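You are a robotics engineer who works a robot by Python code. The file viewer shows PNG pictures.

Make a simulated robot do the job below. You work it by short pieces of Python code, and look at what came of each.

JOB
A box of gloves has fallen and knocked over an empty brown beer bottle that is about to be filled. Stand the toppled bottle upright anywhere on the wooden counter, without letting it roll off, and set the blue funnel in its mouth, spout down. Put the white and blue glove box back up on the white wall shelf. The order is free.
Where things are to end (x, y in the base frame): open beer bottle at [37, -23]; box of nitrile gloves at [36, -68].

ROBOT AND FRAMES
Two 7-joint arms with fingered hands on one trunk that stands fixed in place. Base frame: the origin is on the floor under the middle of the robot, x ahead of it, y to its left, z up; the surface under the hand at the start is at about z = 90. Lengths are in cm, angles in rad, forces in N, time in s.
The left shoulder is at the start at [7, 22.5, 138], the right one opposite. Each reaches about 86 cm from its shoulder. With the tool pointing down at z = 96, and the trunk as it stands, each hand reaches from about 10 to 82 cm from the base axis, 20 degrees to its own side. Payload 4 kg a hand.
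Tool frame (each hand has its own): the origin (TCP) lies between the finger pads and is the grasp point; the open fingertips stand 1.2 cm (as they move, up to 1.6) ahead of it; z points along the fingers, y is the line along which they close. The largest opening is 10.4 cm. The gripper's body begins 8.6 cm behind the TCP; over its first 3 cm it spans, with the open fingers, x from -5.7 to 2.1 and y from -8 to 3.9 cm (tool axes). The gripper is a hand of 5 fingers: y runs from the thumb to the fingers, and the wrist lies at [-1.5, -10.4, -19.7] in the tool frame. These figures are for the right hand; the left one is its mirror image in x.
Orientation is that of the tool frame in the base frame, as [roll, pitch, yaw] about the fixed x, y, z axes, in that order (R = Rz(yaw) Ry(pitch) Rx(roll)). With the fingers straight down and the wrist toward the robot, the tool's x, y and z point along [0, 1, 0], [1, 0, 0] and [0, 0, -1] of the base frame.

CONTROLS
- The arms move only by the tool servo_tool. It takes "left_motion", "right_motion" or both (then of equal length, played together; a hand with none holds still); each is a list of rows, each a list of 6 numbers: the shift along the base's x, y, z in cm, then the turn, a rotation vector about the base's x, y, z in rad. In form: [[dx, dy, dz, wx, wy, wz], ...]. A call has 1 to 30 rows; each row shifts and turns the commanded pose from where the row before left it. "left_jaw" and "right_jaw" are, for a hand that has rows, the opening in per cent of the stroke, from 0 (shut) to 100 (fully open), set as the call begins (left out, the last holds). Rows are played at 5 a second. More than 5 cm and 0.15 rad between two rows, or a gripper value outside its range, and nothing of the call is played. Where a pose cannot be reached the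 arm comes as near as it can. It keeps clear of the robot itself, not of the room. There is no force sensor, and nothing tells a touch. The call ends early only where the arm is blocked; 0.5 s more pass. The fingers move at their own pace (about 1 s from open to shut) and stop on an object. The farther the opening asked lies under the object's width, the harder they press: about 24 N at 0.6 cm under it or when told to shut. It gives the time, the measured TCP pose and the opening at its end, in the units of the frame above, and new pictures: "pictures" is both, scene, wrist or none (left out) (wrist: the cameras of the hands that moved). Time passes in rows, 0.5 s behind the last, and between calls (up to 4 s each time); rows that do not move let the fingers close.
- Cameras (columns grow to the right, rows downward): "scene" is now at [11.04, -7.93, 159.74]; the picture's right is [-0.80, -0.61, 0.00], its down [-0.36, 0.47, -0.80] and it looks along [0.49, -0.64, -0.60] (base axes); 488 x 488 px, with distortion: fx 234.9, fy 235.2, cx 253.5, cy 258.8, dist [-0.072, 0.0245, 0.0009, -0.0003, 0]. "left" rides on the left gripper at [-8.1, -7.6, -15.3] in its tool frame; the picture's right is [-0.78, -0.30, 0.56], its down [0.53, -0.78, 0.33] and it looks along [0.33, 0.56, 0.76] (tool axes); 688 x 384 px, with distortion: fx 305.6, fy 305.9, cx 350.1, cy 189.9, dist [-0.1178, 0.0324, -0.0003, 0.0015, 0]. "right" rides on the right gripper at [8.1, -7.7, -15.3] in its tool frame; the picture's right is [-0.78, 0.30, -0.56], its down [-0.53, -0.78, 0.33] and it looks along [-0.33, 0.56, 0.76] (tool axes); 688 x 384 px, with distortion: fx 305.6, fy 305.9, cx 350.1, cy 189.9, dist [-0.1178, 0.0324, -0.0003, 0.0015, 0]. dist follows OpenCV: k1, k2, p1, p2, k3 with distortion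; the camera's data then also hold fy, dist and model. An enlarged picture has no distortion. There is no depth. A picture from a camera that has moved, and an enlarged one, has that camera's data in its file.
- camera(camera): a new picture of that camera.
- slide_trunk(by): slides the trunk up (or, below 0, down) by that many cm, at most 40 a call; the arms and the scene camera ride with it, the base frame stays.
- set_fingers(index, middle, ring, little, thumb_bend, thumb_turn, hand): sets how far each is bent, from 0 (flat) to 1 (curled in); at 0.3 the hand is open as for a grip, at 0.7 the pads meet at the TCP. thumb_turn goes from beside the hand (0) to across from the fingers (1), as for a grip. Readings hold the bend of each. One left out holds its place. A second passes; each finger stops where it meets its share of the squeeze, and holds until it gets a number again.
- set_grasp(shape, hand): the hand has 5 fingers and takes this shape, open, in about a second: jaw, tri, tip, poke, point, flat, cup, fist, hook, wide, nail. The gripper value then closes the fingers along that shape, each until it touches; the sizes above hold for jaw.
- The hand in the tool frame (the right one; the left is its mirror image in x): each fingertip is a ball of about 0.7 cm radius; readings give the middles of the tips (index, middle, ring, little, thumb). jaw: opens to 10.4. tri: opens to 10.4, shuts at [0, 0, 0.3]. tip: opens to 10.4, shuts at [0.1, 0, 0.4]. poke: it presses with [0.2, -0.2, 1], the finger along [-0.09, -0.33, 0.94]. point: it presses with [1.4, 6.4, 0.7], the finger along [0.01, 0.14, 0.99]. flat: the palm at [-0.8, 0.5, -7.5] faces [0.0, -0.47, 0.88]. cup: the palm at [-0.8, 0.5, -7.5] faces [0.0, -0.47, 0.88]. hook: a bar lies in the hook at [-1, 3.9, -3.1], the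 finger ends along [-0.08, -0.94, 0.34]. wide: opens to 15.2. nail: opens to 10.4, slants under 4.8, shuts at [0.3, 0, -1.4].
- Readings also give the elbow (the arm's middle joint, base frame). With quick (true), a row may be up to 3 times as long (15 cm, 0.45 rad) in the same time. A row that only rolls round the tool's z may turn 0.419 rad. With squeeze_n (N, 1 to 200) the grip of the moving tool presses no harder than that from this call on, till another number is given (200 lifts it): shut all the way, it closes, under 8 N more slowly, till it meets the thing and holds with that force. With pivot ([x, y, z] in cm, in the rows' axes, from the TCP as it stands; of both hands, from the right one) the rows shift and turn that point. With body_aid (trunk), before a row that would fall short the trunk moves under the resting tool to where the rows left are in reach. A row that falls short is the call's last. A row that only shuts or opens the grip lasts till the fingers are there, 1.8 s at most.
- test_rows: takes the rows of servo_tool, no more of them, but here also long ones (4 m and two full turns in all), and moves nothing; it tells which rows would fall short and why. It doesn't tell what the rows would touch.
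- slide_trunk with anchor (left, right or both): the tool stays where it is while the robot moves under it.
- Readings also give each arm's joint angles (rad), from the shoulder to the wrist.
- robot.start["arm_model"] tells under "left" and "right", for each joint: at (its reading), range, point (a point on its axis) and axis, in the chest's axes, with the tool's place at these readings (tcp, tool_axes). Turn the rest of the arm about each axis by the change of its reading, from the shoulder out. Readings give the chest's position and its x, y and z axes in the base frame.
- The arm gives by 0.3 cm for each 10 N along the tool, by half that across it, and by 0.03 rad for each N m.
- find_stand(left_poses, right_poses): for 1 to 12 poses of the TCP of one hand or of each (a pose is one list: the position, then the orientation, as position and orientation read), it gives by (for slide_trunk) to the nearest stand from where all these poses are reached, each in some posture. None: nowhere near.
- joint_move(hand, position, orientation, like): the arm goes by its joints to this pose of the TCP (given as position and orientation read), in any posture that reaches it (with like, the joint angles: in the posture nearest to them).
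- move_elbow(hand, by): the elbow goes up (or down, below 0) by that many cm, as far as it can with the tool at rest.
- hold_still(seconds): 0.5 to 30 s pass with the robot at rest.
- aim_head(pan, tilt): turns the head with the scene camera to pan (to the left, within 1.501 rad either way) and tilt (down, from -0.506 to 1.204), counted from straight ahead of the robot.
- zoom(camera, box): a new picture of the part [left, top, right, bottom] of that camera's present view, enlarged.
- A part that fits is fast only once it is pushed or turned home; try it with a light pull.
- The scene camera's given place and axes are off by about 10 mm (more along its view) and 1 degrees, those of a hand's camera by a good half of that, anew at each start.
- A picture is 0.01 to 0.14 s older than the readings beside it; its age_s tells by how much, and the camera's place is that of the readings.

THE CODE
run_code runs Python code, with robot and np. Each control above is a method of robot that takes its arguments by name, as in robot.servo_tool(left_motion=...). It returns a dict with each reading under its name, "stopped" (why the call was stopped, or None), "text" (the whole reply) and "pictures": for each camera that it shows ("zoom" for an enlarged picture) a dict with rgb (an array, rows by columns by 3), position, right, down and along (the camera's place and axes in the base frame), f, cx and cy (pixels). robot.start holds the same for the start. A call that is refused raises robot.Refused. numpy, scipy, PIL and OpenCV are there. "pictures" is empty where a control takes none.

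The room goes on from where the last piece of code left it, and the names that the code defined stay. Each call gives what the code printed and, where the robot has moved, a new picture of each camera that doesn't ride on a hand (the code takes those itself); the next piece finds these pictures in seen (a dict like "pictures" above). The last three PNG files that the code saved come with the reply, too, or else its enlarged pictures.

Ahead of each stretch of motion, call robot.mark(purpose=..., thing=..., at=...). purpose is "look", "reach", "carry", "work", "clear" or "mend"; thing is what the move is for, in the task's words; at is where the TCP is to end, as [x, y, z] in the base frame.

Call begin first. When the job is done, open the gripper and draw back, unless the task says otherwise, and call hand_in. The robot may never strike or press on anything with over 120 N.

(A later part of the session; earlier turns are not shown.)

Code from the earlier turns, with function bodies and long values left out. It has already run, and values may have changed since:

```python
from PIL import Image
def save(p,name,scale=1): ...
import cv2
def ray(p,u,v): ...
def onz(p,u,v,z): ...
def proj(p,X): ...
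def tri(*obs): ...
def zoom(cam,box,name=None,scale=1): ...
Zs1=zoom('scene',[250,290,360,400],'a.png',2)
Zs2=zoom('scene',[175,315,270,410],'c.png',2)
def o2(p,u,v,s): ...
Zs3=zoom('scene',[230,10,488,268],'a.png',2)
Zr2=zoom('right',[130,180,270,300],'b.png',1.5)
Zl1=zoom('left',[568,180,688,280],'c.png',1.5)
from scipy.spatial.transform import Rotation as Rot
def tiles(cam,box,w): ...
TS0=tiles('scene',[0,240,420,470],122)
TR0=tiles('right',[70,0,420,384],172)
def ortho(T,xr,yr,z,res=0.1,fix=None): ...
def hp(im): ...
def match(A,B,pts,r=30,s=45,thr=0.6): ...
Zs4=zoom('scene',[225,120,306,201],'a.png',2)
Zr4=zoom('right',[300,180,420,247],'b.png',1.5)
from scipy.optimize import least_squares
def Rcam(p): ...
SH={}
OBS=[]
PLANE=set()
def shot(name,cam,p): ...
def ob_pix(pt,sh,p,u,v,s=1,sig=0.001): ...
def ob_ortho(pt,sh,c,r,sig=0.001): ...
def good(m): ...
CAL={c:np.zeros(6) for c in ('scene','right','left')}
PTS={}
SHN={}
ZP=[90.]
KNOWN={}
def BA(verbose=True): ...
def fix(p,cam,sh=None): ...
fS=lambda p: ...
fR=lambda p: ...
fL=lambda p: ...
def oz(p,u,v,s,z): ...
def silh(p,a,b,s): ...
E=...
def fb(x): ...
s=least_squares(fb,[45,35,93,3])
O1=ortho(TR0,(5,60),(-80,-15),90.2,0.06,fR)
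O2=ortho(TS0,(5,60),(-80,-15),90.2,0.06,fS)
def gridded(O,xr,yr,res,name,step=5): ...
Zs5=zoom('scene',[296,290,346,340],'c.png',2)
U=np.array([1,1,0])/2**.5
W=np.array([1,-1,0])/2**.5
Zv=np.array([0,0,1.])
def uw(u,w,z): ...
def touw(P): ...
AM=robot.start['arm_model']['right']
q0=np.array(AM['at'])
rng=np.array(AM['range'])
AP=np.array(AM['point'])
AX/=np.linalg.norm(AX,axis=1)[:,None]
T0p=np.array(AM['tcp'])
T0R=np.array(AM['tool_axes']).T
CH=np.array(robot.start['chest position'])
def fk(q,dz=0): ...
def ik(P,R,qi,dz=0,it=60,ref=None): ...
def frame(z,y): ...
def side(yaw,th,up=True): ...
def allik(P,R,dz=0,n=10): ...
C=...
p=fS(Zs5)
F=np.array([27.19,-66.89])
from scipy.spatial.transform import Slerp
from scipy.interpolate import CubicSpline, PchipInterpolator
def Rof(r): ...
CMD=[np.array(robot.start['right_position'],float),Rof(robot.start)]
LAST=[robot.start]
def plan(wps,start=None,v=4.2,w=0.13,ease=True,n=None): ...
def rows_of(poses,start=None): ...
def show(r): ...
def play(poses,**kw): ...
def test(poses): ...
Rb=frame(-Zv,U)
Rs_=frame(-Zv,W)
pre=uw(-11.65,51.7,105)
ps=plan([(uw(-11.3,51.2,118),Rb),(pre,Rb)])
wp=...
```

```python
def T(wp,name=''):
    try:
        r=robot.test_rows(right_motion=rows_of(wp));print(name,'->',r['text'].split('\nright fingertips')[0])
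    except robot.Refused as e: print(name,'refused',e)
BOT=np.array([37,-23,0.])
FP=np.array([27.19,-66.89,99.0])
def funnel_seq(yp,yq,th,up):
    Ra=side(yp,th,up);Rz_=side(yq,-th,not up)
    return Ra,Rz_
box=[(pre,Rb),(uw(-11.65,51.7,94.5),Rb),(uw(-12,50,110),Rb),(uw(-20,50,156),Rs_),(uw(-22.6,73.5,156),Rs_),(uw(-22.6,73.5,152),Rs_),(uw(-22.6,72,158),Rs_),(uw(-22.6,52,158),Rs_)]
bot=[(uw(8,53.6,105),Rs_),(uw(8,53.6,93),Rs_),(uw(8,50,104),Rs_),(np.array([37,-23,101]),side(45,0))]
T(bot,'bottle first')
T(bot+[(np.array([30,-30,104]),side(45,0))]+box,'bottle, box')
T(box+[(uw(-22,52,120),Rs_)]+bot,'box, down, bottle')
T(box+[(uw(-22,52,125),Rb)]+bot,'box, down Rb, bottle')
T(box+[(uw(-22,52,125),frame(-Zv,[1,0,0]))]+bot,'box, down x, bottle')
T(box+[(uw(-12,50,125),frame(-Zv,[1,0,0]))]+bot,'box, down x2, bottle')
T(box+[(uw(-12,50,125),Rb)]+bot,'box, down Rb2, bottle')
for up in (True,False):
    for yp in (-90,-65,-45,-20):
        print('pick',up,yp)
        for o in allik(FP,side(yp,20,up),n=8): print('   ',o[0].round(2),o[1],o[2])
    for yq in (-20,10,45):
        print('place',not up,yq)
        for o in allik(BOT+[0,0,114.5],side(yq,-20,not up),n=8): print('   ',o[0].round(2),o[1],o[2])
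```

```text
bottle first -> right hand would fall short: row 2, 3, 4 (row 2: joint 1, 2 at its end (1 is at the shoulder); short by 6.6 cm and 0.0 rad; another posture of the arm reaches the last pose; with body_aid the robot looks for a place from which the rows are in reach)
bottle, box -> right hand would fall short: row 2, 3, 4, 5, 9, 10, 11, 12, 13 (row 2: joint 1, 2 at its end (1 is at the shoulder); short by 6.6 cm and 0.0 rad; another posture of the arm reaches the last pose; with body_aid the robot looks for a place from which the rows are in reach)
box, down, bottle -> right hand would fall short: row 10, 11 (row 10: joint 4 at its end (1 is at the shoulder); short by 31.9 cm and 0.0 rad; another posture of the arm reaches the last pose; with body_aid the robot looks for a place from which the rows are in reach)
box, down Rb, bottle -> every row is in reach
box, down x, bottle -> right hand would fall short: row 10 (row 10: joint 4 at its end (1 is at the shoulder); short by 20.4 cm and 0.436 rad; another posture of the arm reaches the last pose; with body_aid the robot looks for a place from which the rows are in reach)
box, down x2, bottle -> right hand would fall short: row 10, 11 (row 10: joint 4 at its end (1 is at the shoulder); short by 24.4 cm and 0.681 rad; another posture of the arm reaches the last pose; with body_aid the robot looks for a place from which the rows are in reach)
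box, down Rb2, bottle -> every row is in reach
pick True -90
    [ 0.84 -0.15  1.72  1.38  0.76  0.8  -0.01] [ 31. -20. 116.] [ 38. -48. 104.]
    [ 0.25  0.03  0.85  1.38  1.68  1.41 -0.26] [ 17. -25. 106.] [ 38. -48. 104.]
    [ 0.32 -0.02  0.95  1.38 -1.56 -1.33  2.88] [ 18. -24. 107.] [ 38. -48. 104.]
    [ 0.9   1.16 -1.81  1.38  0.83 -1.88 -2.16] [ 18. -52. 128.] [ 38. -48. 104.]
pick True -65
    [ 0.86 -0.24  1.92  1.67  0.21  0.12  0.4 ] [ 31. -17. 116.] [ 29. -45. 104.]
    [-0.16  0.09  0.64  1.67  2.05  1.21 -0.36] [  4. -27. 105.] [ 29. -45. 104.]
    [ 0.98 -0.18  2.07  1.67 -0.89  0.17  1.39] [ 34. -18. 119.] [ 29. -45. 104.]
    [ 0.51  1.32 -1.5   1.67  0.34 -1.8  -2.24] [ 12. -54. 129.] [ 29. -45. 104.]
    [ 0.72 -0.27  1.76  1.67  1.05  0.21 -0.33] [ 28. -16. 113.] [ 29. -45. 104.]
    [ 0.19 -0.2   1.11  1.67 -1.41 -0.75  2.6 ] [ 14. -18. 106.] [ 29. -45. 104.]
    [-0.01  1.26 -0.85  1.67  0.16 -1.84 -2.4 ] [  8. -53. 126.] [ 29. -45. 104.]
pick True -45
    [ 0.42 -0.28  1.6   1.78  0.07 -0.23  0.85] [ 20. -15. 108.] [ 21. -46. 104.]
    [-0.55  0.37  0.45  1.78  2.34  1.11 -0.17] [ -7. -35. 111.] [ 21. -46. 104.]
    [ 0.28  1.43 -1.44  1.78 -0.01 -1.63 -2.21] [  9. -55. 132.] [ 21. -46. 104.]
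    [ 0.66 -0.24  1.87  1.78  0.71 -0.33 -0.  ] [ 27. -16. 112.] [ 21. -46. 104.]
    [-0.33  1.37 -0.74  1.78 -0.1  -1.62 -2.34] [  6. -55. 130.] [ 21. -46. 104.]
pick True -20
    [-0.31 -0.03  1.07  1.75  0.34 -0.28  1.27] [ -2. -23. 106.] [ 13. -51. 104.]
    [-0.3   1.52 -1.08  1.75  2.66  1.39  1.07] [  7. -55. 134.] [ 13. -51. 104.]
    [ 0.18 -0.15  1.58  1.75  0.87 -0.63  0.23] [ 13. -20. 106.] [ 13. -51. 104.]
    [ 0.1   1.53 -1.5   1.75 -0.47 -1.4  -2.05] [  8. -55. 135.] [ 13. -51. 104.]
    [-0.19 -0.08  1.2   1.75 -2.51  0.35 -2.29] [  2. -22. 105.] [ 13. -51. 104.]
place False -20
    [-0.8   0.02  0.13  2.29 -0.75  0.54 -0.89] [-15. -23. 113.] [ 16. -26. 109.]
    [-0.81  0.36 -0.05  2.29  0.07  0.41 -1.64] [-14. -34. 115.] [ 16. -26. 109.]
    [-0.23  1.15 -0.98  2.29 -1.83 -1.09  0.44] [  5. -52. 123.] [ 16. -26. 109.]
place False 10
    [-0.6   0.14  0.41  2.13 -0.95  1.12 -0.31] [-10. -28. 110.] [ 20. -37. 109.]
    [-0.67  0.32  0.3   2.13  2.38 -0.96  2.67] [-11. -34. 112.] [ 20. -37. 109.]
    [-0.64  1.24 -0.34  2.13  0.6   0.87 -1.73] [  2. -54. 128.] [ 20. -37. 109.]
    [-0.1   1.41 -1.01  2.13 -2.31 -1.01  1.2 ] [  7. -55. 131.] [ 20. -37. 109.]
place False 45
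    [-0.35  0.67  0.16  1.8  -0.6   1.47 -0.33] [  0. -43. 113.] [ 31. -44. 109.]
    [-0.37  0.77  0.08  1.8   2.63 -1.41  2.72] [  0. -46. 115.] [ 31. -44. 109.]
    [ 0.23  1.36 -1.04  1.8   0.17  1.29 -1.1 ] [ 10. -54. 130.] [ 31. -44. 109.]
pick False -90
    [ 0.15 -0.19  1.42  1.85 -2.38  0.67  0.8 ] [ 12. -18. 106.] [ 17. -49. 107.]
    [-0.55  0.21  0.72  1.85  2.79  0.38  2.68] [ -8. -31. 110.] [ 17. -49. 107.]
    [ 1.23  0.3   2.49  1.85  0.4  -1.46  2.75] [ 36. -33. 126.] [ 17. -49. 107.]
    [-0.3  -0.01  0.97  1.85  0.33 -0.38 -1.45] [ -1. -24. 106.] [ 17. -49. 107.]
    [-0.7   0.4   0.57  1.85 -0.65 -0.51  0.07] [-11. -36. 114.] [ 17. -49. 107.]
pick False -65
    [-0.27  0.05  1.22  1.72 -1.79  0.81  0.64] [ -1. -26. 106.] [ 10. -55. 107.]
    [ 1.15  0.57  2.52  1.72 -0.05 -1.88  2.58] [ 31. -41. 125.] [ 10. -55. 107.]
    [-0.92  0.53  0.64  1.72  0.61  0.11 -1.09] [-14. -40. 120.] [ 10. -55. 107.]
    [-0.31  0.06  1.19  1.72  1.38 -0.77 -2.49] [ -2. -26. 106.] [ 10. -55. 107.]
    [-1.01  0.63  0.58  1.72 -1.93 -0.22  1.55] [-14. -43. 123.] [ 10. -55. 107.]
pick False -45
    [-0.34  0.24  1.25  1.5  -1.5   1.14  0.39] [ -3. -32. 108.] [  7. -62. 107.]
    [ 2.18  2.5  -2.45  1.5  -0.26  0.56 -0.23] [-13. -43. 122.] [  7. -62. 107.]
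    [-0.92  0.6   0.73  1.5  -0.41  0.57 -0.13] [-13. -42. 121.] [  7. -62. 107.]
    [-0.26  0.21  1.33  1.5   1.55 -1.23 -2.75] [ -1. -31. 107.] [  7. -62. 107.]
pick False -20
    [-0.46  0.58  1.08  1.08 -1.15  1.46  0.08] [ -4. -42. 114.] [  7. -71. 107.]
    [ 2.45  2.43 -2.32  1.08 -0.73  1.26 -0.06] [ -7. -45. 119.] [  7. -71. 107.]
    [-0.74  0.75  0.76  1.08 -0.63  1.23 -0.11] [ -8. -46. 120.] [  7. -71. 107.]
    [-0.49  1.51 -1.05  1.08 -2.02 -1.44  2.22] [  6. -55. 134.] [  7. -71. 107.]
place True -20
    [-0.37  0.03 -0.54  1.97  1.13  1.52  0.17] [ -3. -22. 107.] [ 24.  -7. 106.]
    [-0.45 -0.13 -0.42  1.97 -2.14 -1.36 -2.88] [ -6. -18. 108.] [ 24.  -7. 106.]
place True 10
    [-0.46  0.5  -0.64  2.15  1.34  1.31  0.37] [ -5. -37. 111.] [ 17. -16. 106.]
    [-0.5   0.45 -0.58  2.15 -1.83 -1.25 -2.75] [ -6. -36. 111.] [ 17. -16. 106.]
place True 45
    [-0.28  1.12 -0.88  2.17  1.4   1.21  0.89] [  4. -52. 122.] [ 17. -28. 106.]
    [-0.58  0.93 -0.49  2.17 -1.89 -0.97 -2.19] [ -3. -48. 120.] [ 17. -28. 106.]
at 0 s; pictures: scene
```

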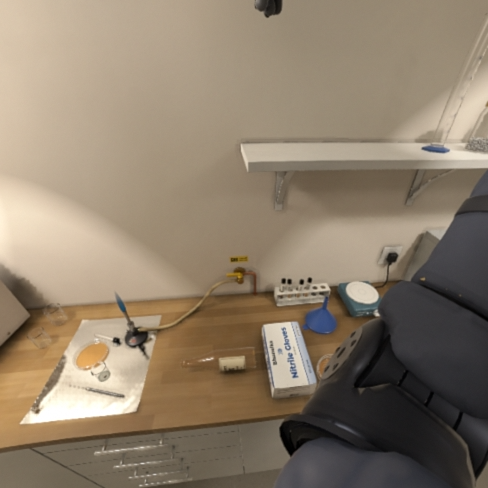

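```python
def flip(Ra,Rb_,sgn,n=4):
    # blend Ra->Rb_ with a half roll about tool z in the given sense
    Rz=lambda a:Rot.from_rotvec([0,0,a]).as_matrix()
    sl=Slerp([0,1],Rot.from_matrix([Ra,Rb_@Rz(-sgn*np.pi)]))
    return [sl(s).as_matrix()@Rz(sgn*np.pi*s) for s in np.linspace(0,1,n+1)[1:]]
base=[(pre,Rb)]+bot
T(base,'base')
for yp,yq in ((-45,-20),(-30,0),(-20,10),(-45,10),(-20,-20)):
  for sg in (1,-1):
    Ra=side(yp,10,True);Rq=side(yq,-10,False);h=Ra[:,2]
    wp=base+[(np.array([30,-30,103]),side(45,0)),(FP-8*h,Ra),(FP,Ra),(FP+[0,2,10],Ra)]
    Rs4=flip(Ra,Rq,sg);Ps=np.linspace(FP+[0,2,10],BOT+[-2,-10,120],5)[1:]
    wp+=list(zip(Ps,Rs4))+[(BOT+[0,0,119],Rq),(BOT+[0,0,114],Rq),(BOT+[0,0,114]-10*Rq[:,2],Rq)]
    T(wp,f'A {yp} {yq} {sg}')
for yp,yq in ((-65,45),(-45,45),(-65,20)):
  for sg in (1,-1):
    Ra=side(yp,20,False);Rq=side(yq,-20,True);h=Ra[:,2]
    wp=base+[(np.array([30,-30,103]),side(45,0))]+list(zip(np.linspace([30,-30,108],FP-8*h,5)[1:],flip(side(45,0),Ra,-sg)))+[(FP,Ra),(FP+[0,2,10],Ra)]
    Rs4=flip(Ra,Rq,sg);Ps=np.linspace(FP+[0,2,10],BOT+[-2,-10,120],5)[1:]
    wp+=list(zip(Ps,Rs4))+[(BOT+[0,0,119],Rq),(BOT+[0,0,114],Rq),(BOT+[0,0,114]-10*Rq[:,2],Rq)]
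    T(wp,f'B {yp} {yq} {sg}')
```

```text
base -> every row is in reach
A -45 -20 1 -> right hand would fall short: row 11, 12, 13, 14, 15, 16 (row 11: joint 5 at its end (1 is at the shoulder); short by 8.2 cm and 0.75 rad; another posture of the arm reaches the last pose; with body_aid the robot looks for a place from which the rows are in reach)
A -45 -20 -1 -> right hand would fall short: row 14 (row 14: joint 4 at its end (1 is at the shoulder); short by 6.7 cm and 0.0 rad; another posture of the arm reaches the last pose; with body_aid the robot looks for a place from which the rows are in reach)
A -30 0 1 -> right hand would fall short: row 10, 11, 12, 13, 14, 15, 16 (row 10: joint 1, 5 at its end (1 is at the shoulder); short by 1.3 cm and 0.122 rad; another posture of the arm reaches the last pose; with body_aid the robot looks for a place from which the rows are in reach)
A -30 0 -1 -> every row is in reach
A -20 10 1 -> right hand would fall short: row 12, 13, 14, 15, 16 (row 12: joint 6, 7 at its end (1 is at the shoulder); short by 0.9 cm and 0.07 rad; another posture of the arm reaches the last pose; with body_aid the robot looks for a place from which the rows are in reach)
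A -20 10 -1 -> every row is in reach
A -45 10 1 -> right hand would fall short: row 10, 11, 12, 13, 14, 15, 16 (row 10: joint 5 at its end (1 is at the shoulder); short by 1.4 cm and 0.14 rad; another posture of the arm reaches the last pose; with body_aid the robot looks for a place from which the rows are in reach)
A -45 10 -1 -> every row is in reach
A -20 -20 1 -> right hand would fall short: row 11, 12, 13, 14, 15, 16 (row 11: joint 4 at its end (1 is at the shoulder); short by 0.9 cm and 0.07 rad; another posture of the arm reaches the last pose; with body_aid the robot looks for a place from which the rows are in reach)
A -20 -20 -1 -> right hand would fall short: row 14 (row 14: joint 4 at its end (1 is at the shoulder); short by 5.7 cm and 0.0 rad; another posture of the arm reaches the last pose; with body_aid the robot looks for a place from which the rows are in reach)
B -65 45 1 -> every row is in reach
B -65 45 -1 -> right hand would fall short: row 13, 14 (row 13: joint 6, 7 at its end (1 is at the shoulder); short by 8.4 cm and 0.89 rad; another posture of the arm reaches the last pose; with body_aid the robot looks for a place from which the rows are in reach)
B -45 45 1 -> every row is in reach
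B -45 45 -1 -> right hand would fall short: row 9, 10, 11, 12 (row 9: joint 7 at its end (1 is at the shoulder); short by 6.9 cm and 0.785 rad; another posture of the arm reaches the last pose; with body_aid the robot looks for a place from which the rows are in reach)
B -65 20 1 -> every row is in reach
B -65 20 -1 -> right hand would fall short: row 13, 15, 16, 17, 18, 19 (row 13: joint 6, 7 at its end (1 is at the shoulder); short by 8.2 cm and 0.82 rad; another posture of the arm reaches the last pose; with body_aid the robot looks for a place from which the rows are in reach)
at 0 s; pictures: scene
```

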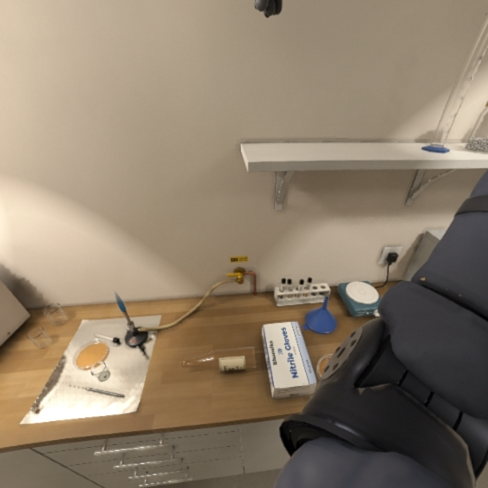

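```python
robot.mark(purpose='reach',thing='box of nitrile gloves',at=[float(x) for x in pre])
r=robot.set_grasp(shape='wide',hand='right');show(r)
ps=plan([(uw(-11.3,51.2,118),Rb),(pre,Rb)])
r=play(ps,right_jaw=92,pictures='both')
S1=r['pictures']['scene'];R1=r['pictures']['right'];r1=r
save(R1,'a.png',1.5)
Zs6=zoom('scene',[220,260,380,420],'b.png',2)
print(S1['position'],S1['along'])
```

```text
t 0.9 stopped None P [28.54, -39.02, 169.07] uw [ -7.41  47.77 169.07] err [0. 0. 0.] [0. 0. 0.] gap 14.87
 q [0.298, 2.424, 0.564, 1.201, 2.313, -1.873, 0.145] elbow [1.19, -43.64, 163.09] chest z 137.91 bend [0.14, 0.18, 0.16, 0.03, 0.0, 1.0] tips [[0.6, 8.22, -1.28], [-1.07, 7.95, -1.13], [-2.75, 7.93, -1.29], [-4.49, 7.5, -3.37], [0.17, -8.31, -1.44]]
t 5.5 stopped None P [28.27, -45.08, 104.99] uw [-11.89  51.87 104.99] err [-0.05 -0.28 -0.01] [ 0.001  0.003 -0.003] gap 14.13
 q [1.484, 2.03, -1.962, 2.044, 2.023, -0.742, -1.129] elbow [-6.13, -53.04, 137.99] chest z 137.67 bend [0.2, 0.2, 0.18, 0.07, 0.0, 1.0] tips [[0.65, 7.58, -0.94], [-1.1, 7.68, -0.77], [-2.83, 7.82, -1.21], [-4.35, 7.28, -3.27], [-0.07, -7.81, -0.92]]
[ 11.01  -7.92 159.42] [ 0.486 -0.639 -0.596]
at 6 s; pictures: scene, a.png, b.png
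```

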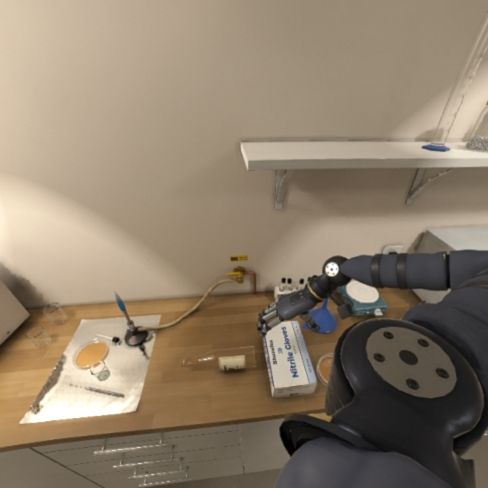

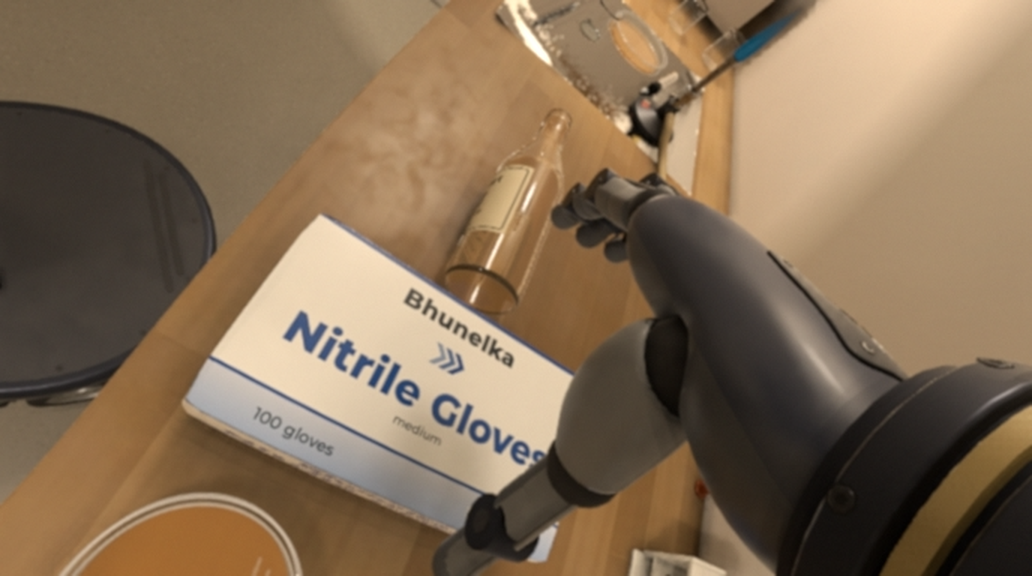

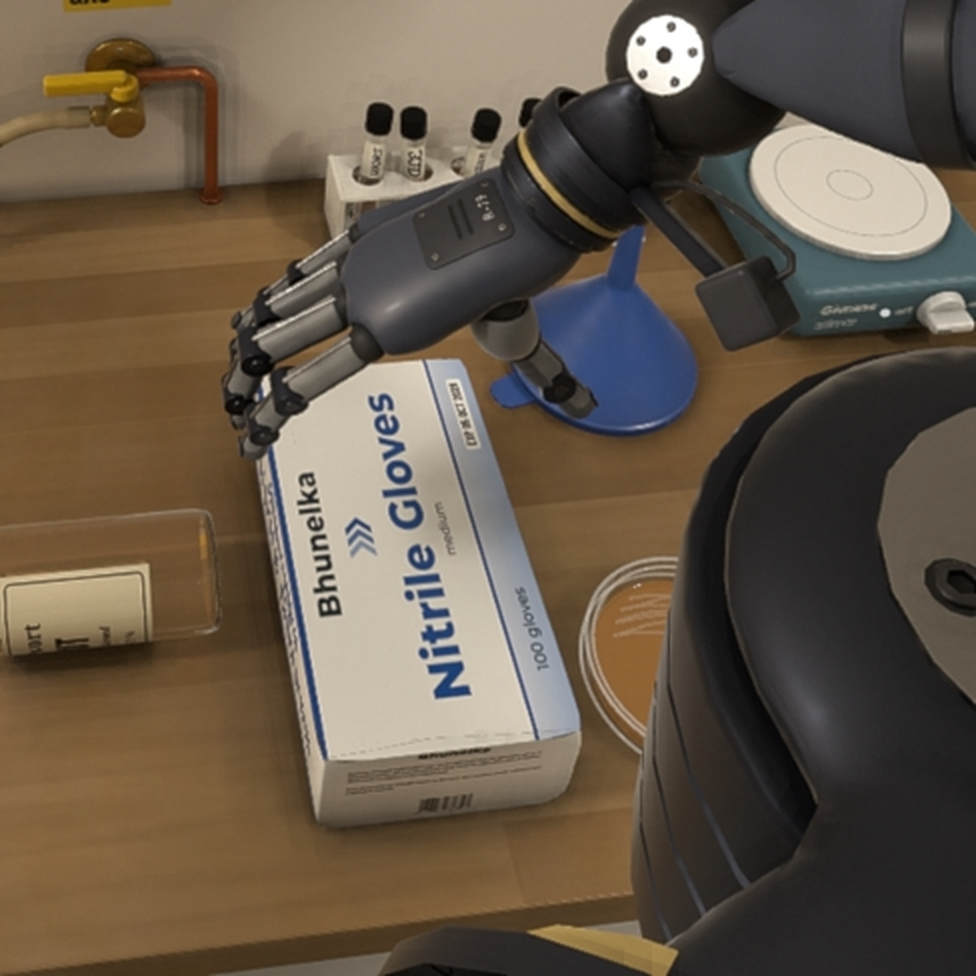

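```python
TR1=tiles('right',[0,0,520,384],230)
TS1=tiles('scene',[60,260,400,450],122)
shot('R1','right',R1);shot('S1','scene',S1)
XR,YR,RES=(0,110),(-90,20),0.1
def fx(sh): return lambda p:fix(p,SH[sh][0],sh if sh in SHN else None)
def pose_fixed(sh):
    cam,pos,R=SH[sh];T=CAL[cam]+SHN.get(sh,0);return pos+R@T[:3],R@Rot.from_rotvec(T[3:]).as_matrix()
def ob_world(pt,sh,X,sig=0.001):
    pos,R=pose_fixed(sh);d=np.array(X)-pos;d/=np.linalg.norm(d);OBS.append((pt,sh,R.T@d,sig))
def addmatches(shA,TA,shB,TB,z,maskf,tag,plane=True,step=25,r=25,s=14,sig=0.0012,thr=.7):
    A=ortho(TA,XR,YR,z,RES,fx(shA));B=ortho(TB,XR,YR,z,RES,fx(shB))
    gp=[(c,rw) for c in range(60,1050,step) for rw in range(60,1050,step) if maskf(A,B,c,rw,r)]
    m=match(A,B,gp,r=r,s=s,thr=thr)
    if len(m)<5: print('few',len(m));return A,B
    m=m[m[:,5]>.08];H,inl=cv2.findHomography(m[:,:2],m[:,2:4],cv2.RANSAC,1.2);m=m[inl.ravel()>0]
    print(tag,len(gp),len(m),'shift mm',(m[:,2:4]-m[:,:2]).mean(0),(m[:,2:4]-m[:,:2]).std(0))
    if len(m)>25: m=m[np.argsort(-m[:,5])[:25]]
    for c,rw,c2,r2,_,_ in m:
        k=f'{tag}{int(c)}_{int(rw)}'
        if plane: PLANE.add(k)
        PTS[k]=np.array([110-rw*.1,20-c*.1,z])
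        ob_world(k,shA,PTS[k],sig);ob_world(k,shB,[110-r2*.1,20-c2*.1,z],sig)
    return A,B
def iswood(O,c,rw,r):
    h=cv2.cvtColor(O[rw-r:rw+r+1,c-r:c+r+1],cv2.COLOR_RGB2HSV)
    return ((h[...,0]>9)&(h[...,0]<24)&(h[...,1]>85)&(h[...,1]<185)&(h[...,2]>60)).mean()>.99
def offbottle(c,rw):
    u,w,_=touw([110-rw*.1,20-c*.1,0]);return not(-6<u<28 and 46<w<63) and 39<w<83
woodmask=lambda A,B,c,rw,r: offbottle(c,rw) and iswood(A,c,rw,r) and iswood(B,c,rw,r)
def boxmask(A,B,c,rw,r):
    u,w,_=touw([110-rw*.1,20-c*.1,0]);return -15.5<u<-8 and 44<w<56
A,B=addmatches('S1',TS1,'R1',TR1,ZP[0],woodmask,'wa')
addmatches('R0',TR0,'R1',TR1,ZP[0],woodmask,'wb')
addmatches('S0',TS0,'S1',TS1,ZP[0],woodmask,'wc')
A2,B2=addmatches('S1',TS1,'R1',TR1,96.65,boxmask,'bx',plane=False,step=20,r=15)
Image.fromarray(B).save('a.png')
def tipsW(r): return np.array(r['right_position'])+np.array(r['right_fingertips'])@Rof(r).T
def overlay(p,pts,name,scale=2,rad=0.7):
    im=np.array(Image.fromarray(p['rgb']).resize((int(p['rgb'].shape[1]*scale),int(p['rgb'].shape[0]*scale)),Image.LANCZOS))
    for X in np.atleast_2d(pts):
        uv=(proj(p,X)+.5)*scale-.5;rr=rad*p['f']/((X-p['position'])@p['along'])*scale
        cv2.circle(im,(int(round(uv[0]*8)),int(round(uv[1]*8))),int(max(rr,1.5)*8),(0,255,0),1,cv2.LINE_AA,3)
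    Image.fromarray(im).save(name)
Zs7=zoom('scene',[250,280,330,360]);overlay(fx('S1')(Zs7),tipsW(r1),'b.png')
Zr7=zoom('right',[260,90,688,384]);overlay(fx('R1')(Zr7),tipsW(r1),'c.png',1.5)
```

```text
Traceback (most recent call last):
  File "code13", line 33, in <module>
    A,B=addmatches('S1',TS1,'R1',TR1,ZP[0],woodmask,'wa')
        ~~~~~~~~~~^^^^^^^^^^^^^^^^^^^^^^^^^^^^^^^^^^^^^^^
  File "code13", line 16, in addmatches
    m=m[m[:,5]>.08];H,inl=cv2.findHomography(m[:,:2],m[:,2:4],cv2.RANSAC,1.2);m=m[inl.ravel()>0]
                          ~~~~~~~~~~~~~~~~~~^^^^^^^^^^^^^^^^^^^^^^^^^^^^^^^^^
cv2.error: OpenCV(4.12.0) /io/opencv/modules/calib3d/src/fundam.cpp:390: error: (-28:Unknown error code -28) The input arrays should have at least 4 corresponding point sets to calculate Homography in function 'findHomography'
at 6 s; pictures: 099_zoom.png, 100_zoom.png, 101_zoom.png
```

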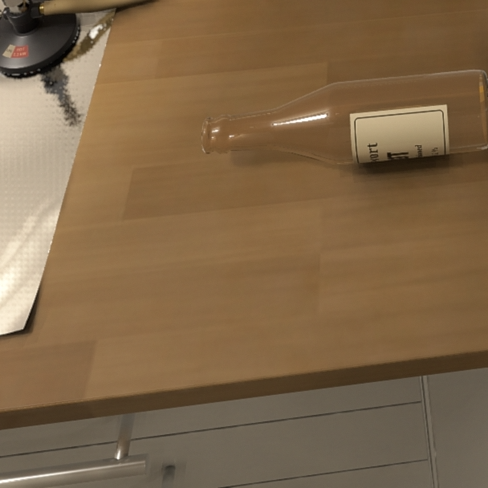

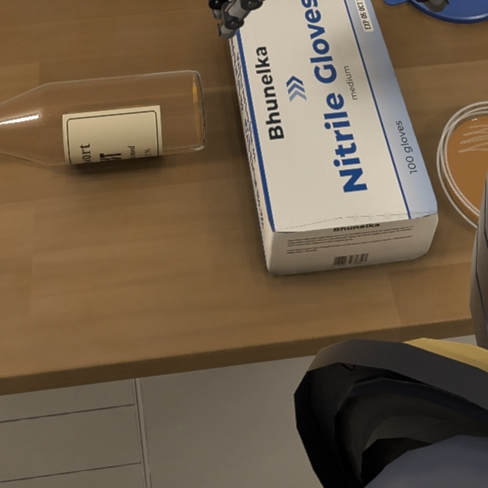

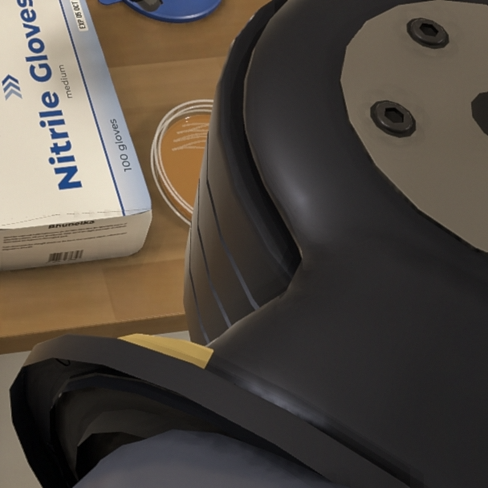

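```python
def addmatches(shA,TA,shB,TB,z,maskf,tag,plane=True,step=25,r=25,s=14,sig=0.0012,thr=.7):
    A=ortho(TA,XR,YR,z,RES,fx(shA));B=ortho(TB,XR,YR,z,RES,fx(shB))
    gp=[(c,rw) for c in range(60,1050,step) for rw in range(60,1050,step) if maskf(A,B,c,rw,r)]
    m=match(A,B,gp,r=r,s=s,thr=thr)
    if len(m): m=m[m[:,5]>.08]
    if len(m)<3: print(tag,'few',len(gp),len(m));return A,B
    d=m[:,2:4]-m[:,:2]
    if len(m)>=8:
        H,inl=cv2.findHomography(m[:,:2],m[:,2:4],cv2.RANSAC,1.2);m=m[inl.ravel()>0]
    else: m=m[np.linalg.norm(d-np.median(d,0),axis=1)<3]
    print(tag,len(gp),len(m),'shift mm',(m[:,2:4]-m[:,:2]).mean(0),(m[:,2:4]-m[:,:2]).std(0))
    if len(m)>25: m=m[np.argsort(-m[:,5])[:25]]
    for c,rw,c2,r2,_,_ in m:
        k=f'{tag}{int(c)}_{int(rw)}'
        if plane: PLANE.add(k)
        PTS[k]=np.array([110-rw*.1,20-c*.1,z])
        ob_world(k,shA,PTS[k],sig);ob_world(k,shB,[110-r2*.1,20-c2*.1,z],sig)
    return A,B
A,B=addmatches('S1',TS1,'R1',TR1,ZP[0],woodmask,'wa')
addmatches('R0',TR0,'R1',TR1,ZP[0],woodmask,'wb')
addmatches('S0',TS0,'S1',TS1,ZP[0],woodmask,'wc')
A2,B2=addmatches('S1',TS1,'R1',TR1,96.65,boxmask,'bx',plane=False,step=20,r=15)
Image.fromarray(np.hstack([A2[500:,300:900],B2[500:,300:900]])).save('a.png')
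def tipsW(r): return np.array(r['right_position'])+np.array(r['right_fingertips'])@Rof(r).T
def overlay(p,pts,name,scale=2,rad=0.7):
    im=np.array(Image.fromarray(p['rgb']).resize((int(p['rgb'].shape[1]*scale),int(p['rgb'].shape[0]*scale)),Image.LANCZOS))
    for X in np.atleast_2d(pts):
        uv=(proj(p,X)+.5)*scale-.5;rr=rad*p['f']/((X-p['position'])@p['along'])*scale
        cv2.circle(im,(int(round(uv[0]*8)),int(round(uv[1]*8))),int(max(rr,1.5)*8),(0,255,0),1,cv2.LINE_AA,3)
    Image.fromarray(im).save(name)
Zs7=zoom('scene',[250,280,330,360]);overlay(fx('S1')(Zs7),tipsW(r1),'b.png')
Zr7=zoom('right',[260,90,688,384]);overlay(fx('R1')(Zr7),tipsW(r1),'c.png',1.5)
```

```text
wa 45 3 shift mm [-0.067  5.87 ] [0.786 0.85 ]
wb 74 9 shift mm [-1.897  3.629] [1.437 1.309]
wc 137 65 shift mm [0.028 0.522] [0.389 0.328]
bx 20 18 shift mm [-0.716  4.485] [0.209 0.269]
at 6 s; pictures: a.png, b.png, c.png
```

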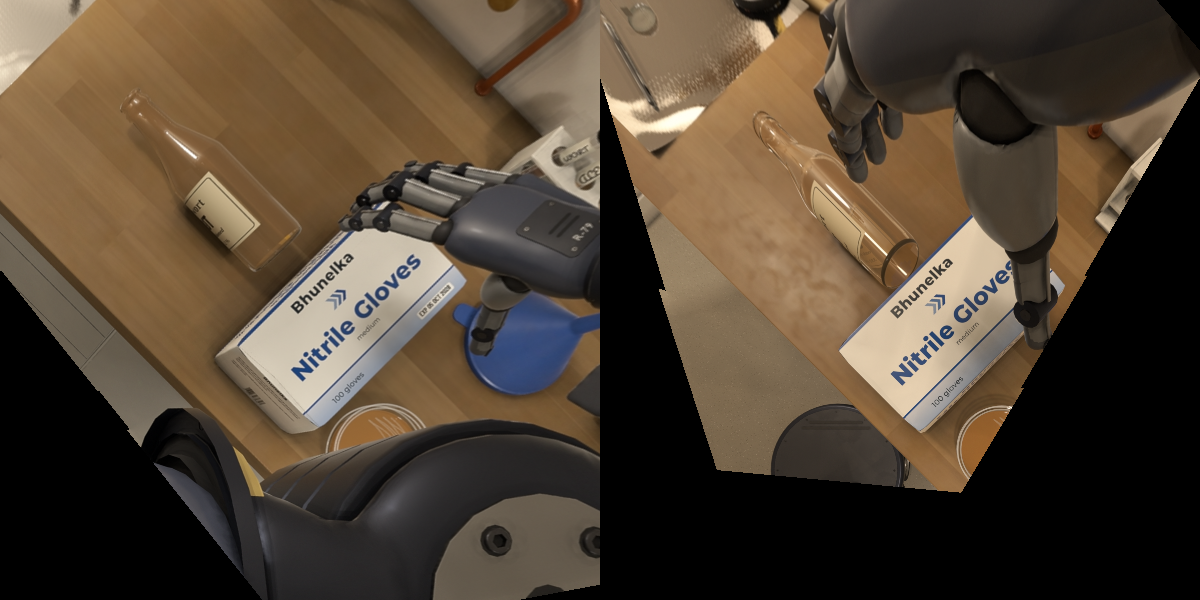

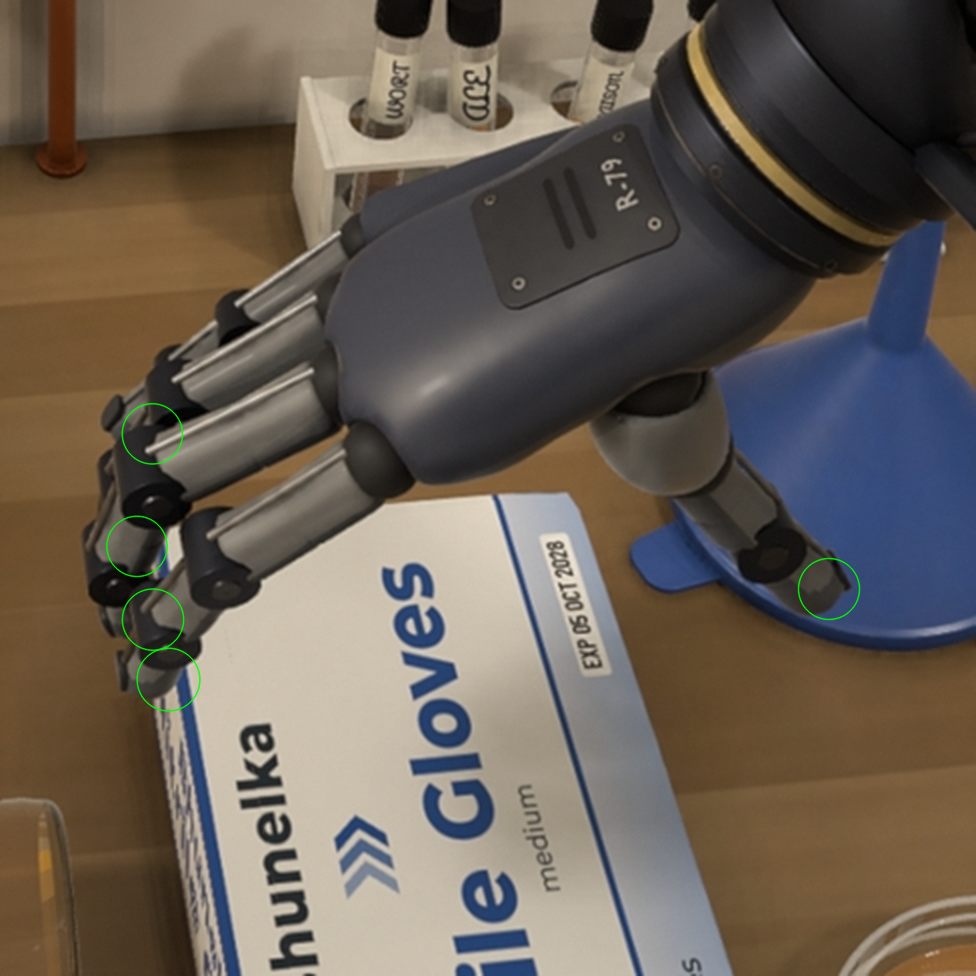

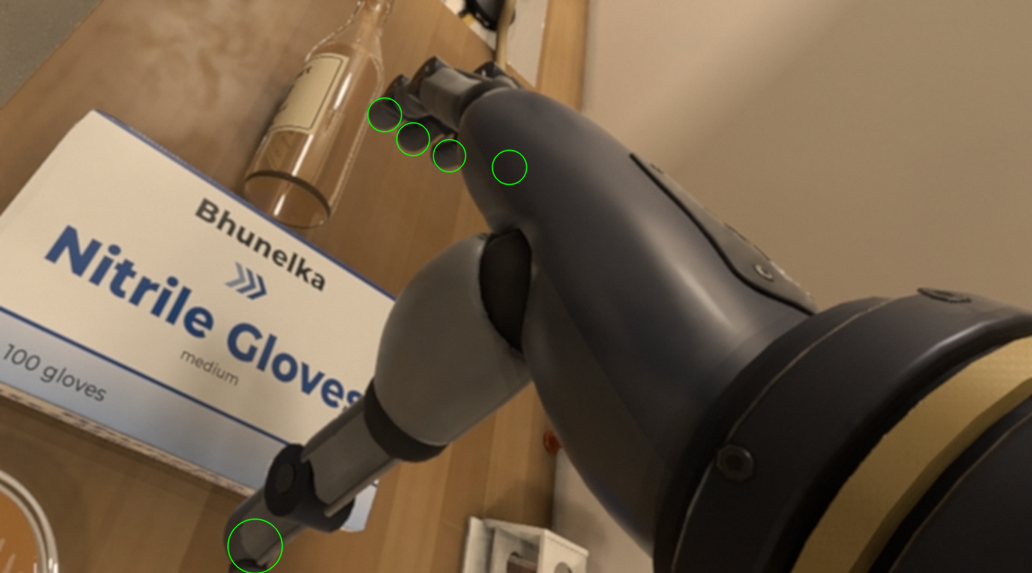

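```python
tw=tipsW(r1)
for k,i,s_,r_ in (('t1i',0,(155,672),(384,112)),('t1t',4,(815,587),(250,543)),('t1m',1,None,(412,138)),('t1r',2,None,(447,153))):
    KNOWN[k]=(tw[i],0.15)
    if s_: ob_pix(k,'S1',Zs7,*s_,2,0.0015)
    ob_pix(k,'R1',Zr7,*r_,1.5,0.004)
for k,uv in (('box near left',(321,214)),('box near stripe',(211,358)),('box nearR',(185,398))): ob_pix(k,'R1',R1,*uv,1.5,0.004)
BA(False)
def rep(keys=None):
    print(CAL,ZP)
    for k in keys or []: print(k,PTS[k].round(2),touw(PTS[k]))
rep(['box near left','box nearR','boxTL_far','box farR','spout','shelfTop','N'])
print({k:v.round(3) for k,v in SHN.items()})
print(np.mean([v[2] for k,v in PTS.items() if k.startswith('bx')]))
mouth=tri(o2(fS(Zs2),84,490,2),o2(fR(Zr2),449,68,1.5),o2(fL(Zl1),268,218,1.5));bb=tri(o2(fS(Zs2),818,422,2),o2(fR(Zr2),540,416,1.5))
print(touw(mouth[0]),mouth[1],touw(bb[0]),bb[1])
p=fx('R1')(R1)
print('box bottom edge',touw(oz(p,186,412,1.5,ZP[0])),touw(oz(p,440,530,1.5,ZP[0])))
p=fx('S0')(Zs1)
print('box bottom near',touw(oz(p,203,947,2,ZP[0])),touw(oz(p,560,905,2,ZP[0])),touw(oz(p,108,370,2,ZP[0])))
```

```text
{'scene': array([-0.118,  0.377, -0.203,  0.013, -0.021, -0.013]), 'right': array([ 0.407,  0.083, -0.21 , -0.009,  0.005, -0.007]), 'left': array([ 0.008,  0.119,  0.36 , -0.001, -0.004,  0.015])} [np.float64(89.9123902684411)]
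box near left [ 25.06 -33.86  96.46] [-6.22 41.66 96.46]
box nearR [ 16.94 -41.94  96.49] [-17.67  41.63  96.49]
boxTL_far [ 39.69 -48.44  96.79] [-6.18 62.31 96.79]
box farR [ 31.66 -56.83  96.4 ] [-17.8   62.57  96.4 ]
spout [ 26.84 -67.05 102.71] [-28.43  66.39 102.71]
shelfTop [ 43.17 -46.07 147.8 ] [ -2.05  63.1  147.8 ]
N [ 22.76 -39.11  96.7 ] [-11.56  43.75  96.7 ]
{'S0': array([-0.004,  0.007,  0.002,  0.   , -0.   , -0.   ]), 'R0': array([ 0.004,  0.008, -0.003, -0.   ,  0.   , -0.001]), 'L0': array([ 0.   ,  0.002,  0.004, -0.   , -0.   ,  0.001]), 'R1': array([ 0.003, -0.007,  0.001, -0.   ,  0.   ,  0.   ]), 'S1': array([ 0.004, -0.004, -0.003,  0.   , -0.   , -0.   ])}
96.57012562136042
[19.86 53.46 93.1 ] [0.05, 0.04, 0.04] [-2.43 53.44 92.69] [0.05, 0.05]
box bottom edge [-17.77  41.4   89.91] [-17.92  58.44  89.91]
box bottom near [-6.18 41.82 89.91] [-18.07  41.77  89.91] [-6.24 64.11 89.91]
at 6 s; pictures: none, as the robot has not moved
```

```python
def totool(r,X): return (np.array(X)-np.array(r['right_position']))@Rof(r)
def ontoolx(r,p,u,v,s,x):
    o,d=ray(*o2(p,u,v,s));o=totool(r,o);d=d@Rof(r);return (o+d*(x-o[0])/d[0]).round(2)
p=fx('S1')(Zs7);pr=fx('R1')(Zr7)
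for nm,uv,x in (('thumb tip',(815,587),0),('ip',(772,545),0.2),('th prox',(715,480),0),('mcp',(660,430),0),('idx tip',(155,672),.6),('dip',(168,645),.8),('pip',(222,560),.8),('imcp',(378,458),.8)):
    print(nm,ontoolx(r1,p,*uv,2,x))
for nm,a,b in (('ip',(772,548),(305,490)),('ring',(700,478),(405,420)),('mcp',(658,425),(460,340))):
    X,e=tri(o2(p,*a,2),o2(pr,*b,1.5));print(nm,totool(r1,X),e)
p=fx('S1')(Zs6)
for nm,uv,x in (('cam',(745,300),8.1),('wrist',(665,55),1.5)): print(nm,ontoolx(r1,p,*uv,2,x))
```

```text
thumb tip [ 0.   -7.83 -0.81]
ip [ 0.2  -6.46 -2.75]
th prox [ 0.   -4.9  -4.93]
mcp [ 0.   -3.42 -6.77]
idx tip [ 0.6   7.58 -0.82]
dip [ 0.8   7.34 -2.01]
pip [ 0.8   6.23 -4.77]
imcp [ 0.8   3.   -7.65]
ip [ 0.087 -6.439 -2.72 ] [0.15, 0.15]
ring [-0.211 -4.533 -5.263] [0.3, 0.3]
mcp [ 0.373 -3.174 -7.504] [0.08, 0.08]
cam [  8.1   -8.45 -16.97]
wrist [  1.5   -6.93 -22.95]
at 6 s; pictures: none, as the robot has not moved
```

```python
CMD[0]=CMD[0]+np.array([-0.03,-0.15,0])  # account for reading offset
G=uw(-12.4,51.7,94.7)
robot.mark(purpose='reach',thing='box of nitrile gloves',at=[float(x) for x in G])
r=play(plan([(G,Rb)],v=3),right_jaw=99)
r=play([(G,Rb)],right_jaw=0,pictures='both');r2=r
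save(r['pictures']['right'],'a.png',1.5)
zoom('scene',[230,290,350,410],'b.png',2)
```

```text
t 7.1 stopped None P [27.74, -45.29, 94.69] uw [-12.41  51.64  94.69] err [-0.05  0.04 -0.01] [0.    0.005 0.001] gap 14.93
 q [1.566, 1.836, -2.381, 1.85, 2.278, -0.454, -1.489] elbow [-0.11, -54.59, 136.39] chest z 138.01 bend [0.15, 0.16, 0.13, 0.0, 0.0, 1.0] tips [[0.57, 8.18, -1.36], [-1.11, 8.22, -1.16], [-2.77, 8.25, -1.69], [-4.49, 7.68, -3.7], [-0.02, -8.32, -1.45]]
t 8.4 stopped None P [27.85, -45.25, 94.84] uw [-12.3   51.69  94.84] err [0.06 0.08 0.14] [-0.     0.003  0.001] gap 13.73
 q [1.569, 1.834, -2.381, 1.85, 2.279, -0.456, -1.491] elbow [-0.11, -54.59, 136.39] chest z 138.01 bend [0.22, 0.26, 0.25, 0.22, 0.0, 1.0] tips [[0.58, 7.33, -0.6], [-1.09, 6.67, 0.03], [-2.78, 6.65, -0.34], [-4.27, 6.3, -2.29], [-0.06, -8.24, -1.36]]
at 8 s; pictures: scene, a.png, b.png
```

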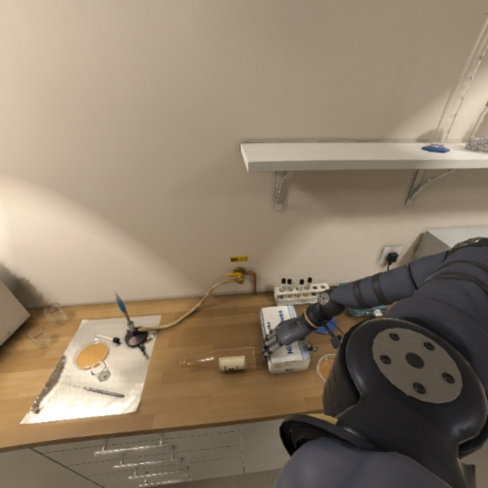

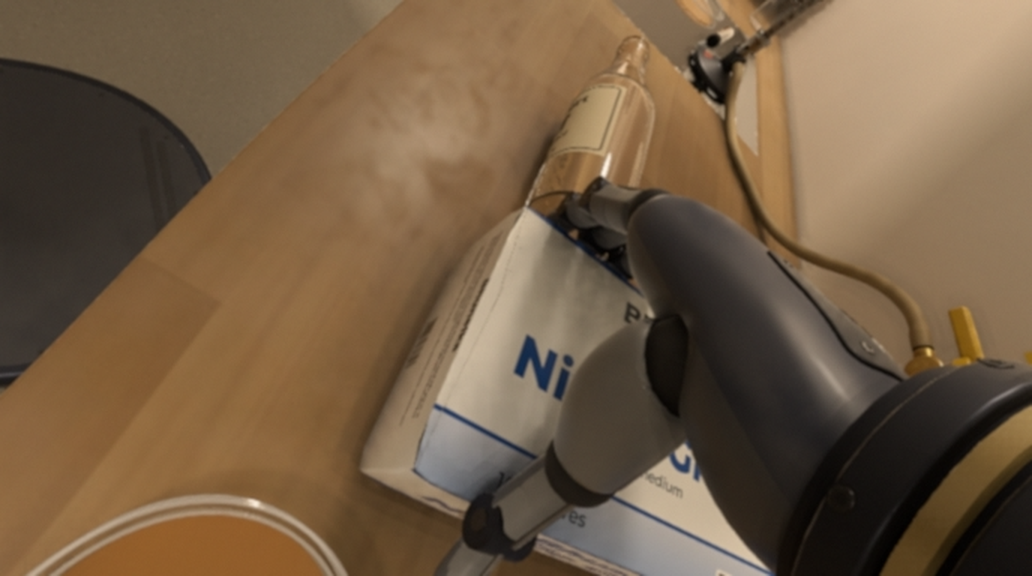

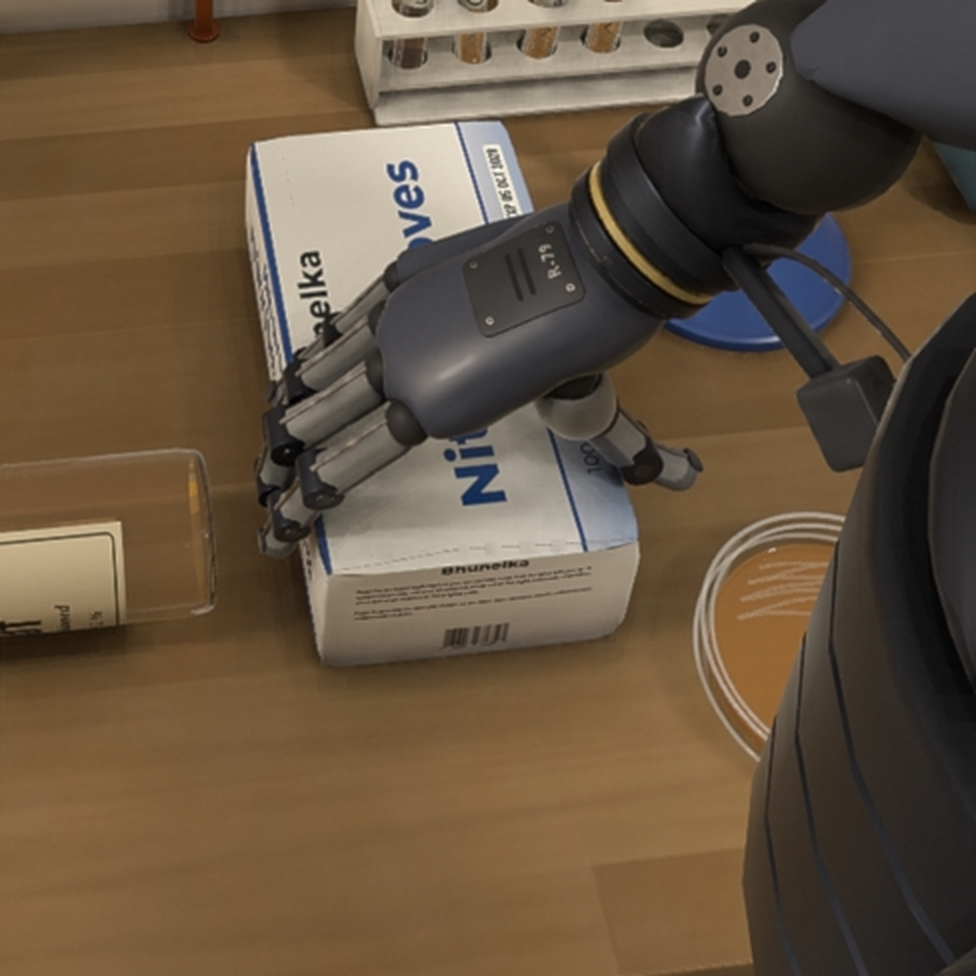

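```python
Zs8=zoom('scene',[230,290,350,410])
R2=r2['pictures']['right']
ps_,pr_=fix(Zs8,'scene'),fix(R2,'right')
for nm,a,b in (('nearL top',(328,574),(527,208)),('near stripe',(586,551),(435,406)),('nearR top',(637,541),(415,470)),('nearR bot',(620,632),(361,470)),('N',(465,506),(530,337))):
    X,e=tri(o2(ps_,*a,2),o2(pr_,*b,1.5));print(nm,touw(X),e)
print('far',touw(oz(ps_,252,144,2,96.5)),touw(oz(ps_,500,121,2,96.5)), 'near bot',touw(oz(ps_,323,663,2,89.9)))
print(r2['text'])
q=zoom('right',[200,220,480,384],'a.png',1.5)
q=zoom('scene',[275,325,330,380],'b.png',2)
q=zoom('right',[320,100,480,200],'c.png',1.5)
```

```text
nearL top [-6.48 49.02 96.36] [0.01, 0.01]
near stripe [-15.99  48.72  96.6 ] [0.03, 0.03]
nearR top [-18.    48.95  96.52] [0.04, 0.04]
nearR bot [-18.07  48.88  90.49] [0.15, 0.15]
N [-12.    51.02  96.63] [0.08, 0.08]
far [-6.55 69.71 96.5 ] [-18.11  69.81  96.5 ] near bot [-6.58 49.12 89.9 ]
time_s: 8.4
left_position: [44.12, -0.69, 162.13]
left_orientation: [3.141, 0.003, 1.572]
left_finger_gap: 10.36
left_shape: jaw
left_bend: [0.3, 0.3, 0.3, 0.3, 0.3, 0.97]
left_fingertips: [[-0.59, 5.83, 0.29], [1.06, 5.92, 0.39], [2.81, 5.99, 0.01], [4.3, 5.71, -1.92], [0.03, -5.86, 0.19]]
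left_joint angles: [2.477, 0.15, -1.363, 1.162, 1.717, -1.894, 1.065]
left_elbow: [27.04, 25.5, 164.0]
right_position: [27.85, -45.25, 94.84]
right_orientation: [-3.139, -0.002, 2.357]
right_finger_gap: 13.73
right_shape: wide
right_bend: [0.22, 0.26, 0.25, 0.22, 0.0, 1.0]
right_fingertips: [[0.58, 7.33, -0.6], [-1.09, 6.67, 0.03], [-2.78, 6.65, -0.34], [-4.27, 6.3, -2.29], [-0.06, -8.24, -1.36]]
right_joint angles: [1.569, 1.834, -2.381, 1.85, 2.279, -0.456, -1.491]
right_elbow: [-0.11, -54.59, 136.39]
right joints allow a turn about the tool's z of: [0.349, -2.967]
trunk travel left (down, up): [-87.5, 6.5]
chest position: [-0.13, -0.04, 138.01]
chest axes: [[1.0, 0.0002, -0.0001], [-0.0002, 1.0, -0.0001], [0.0001, 0.0001, 1.0]]
head pan, tilt: [-0.922, 0.639]
at 8 s; pictures: a.png, b.png, c.png
```

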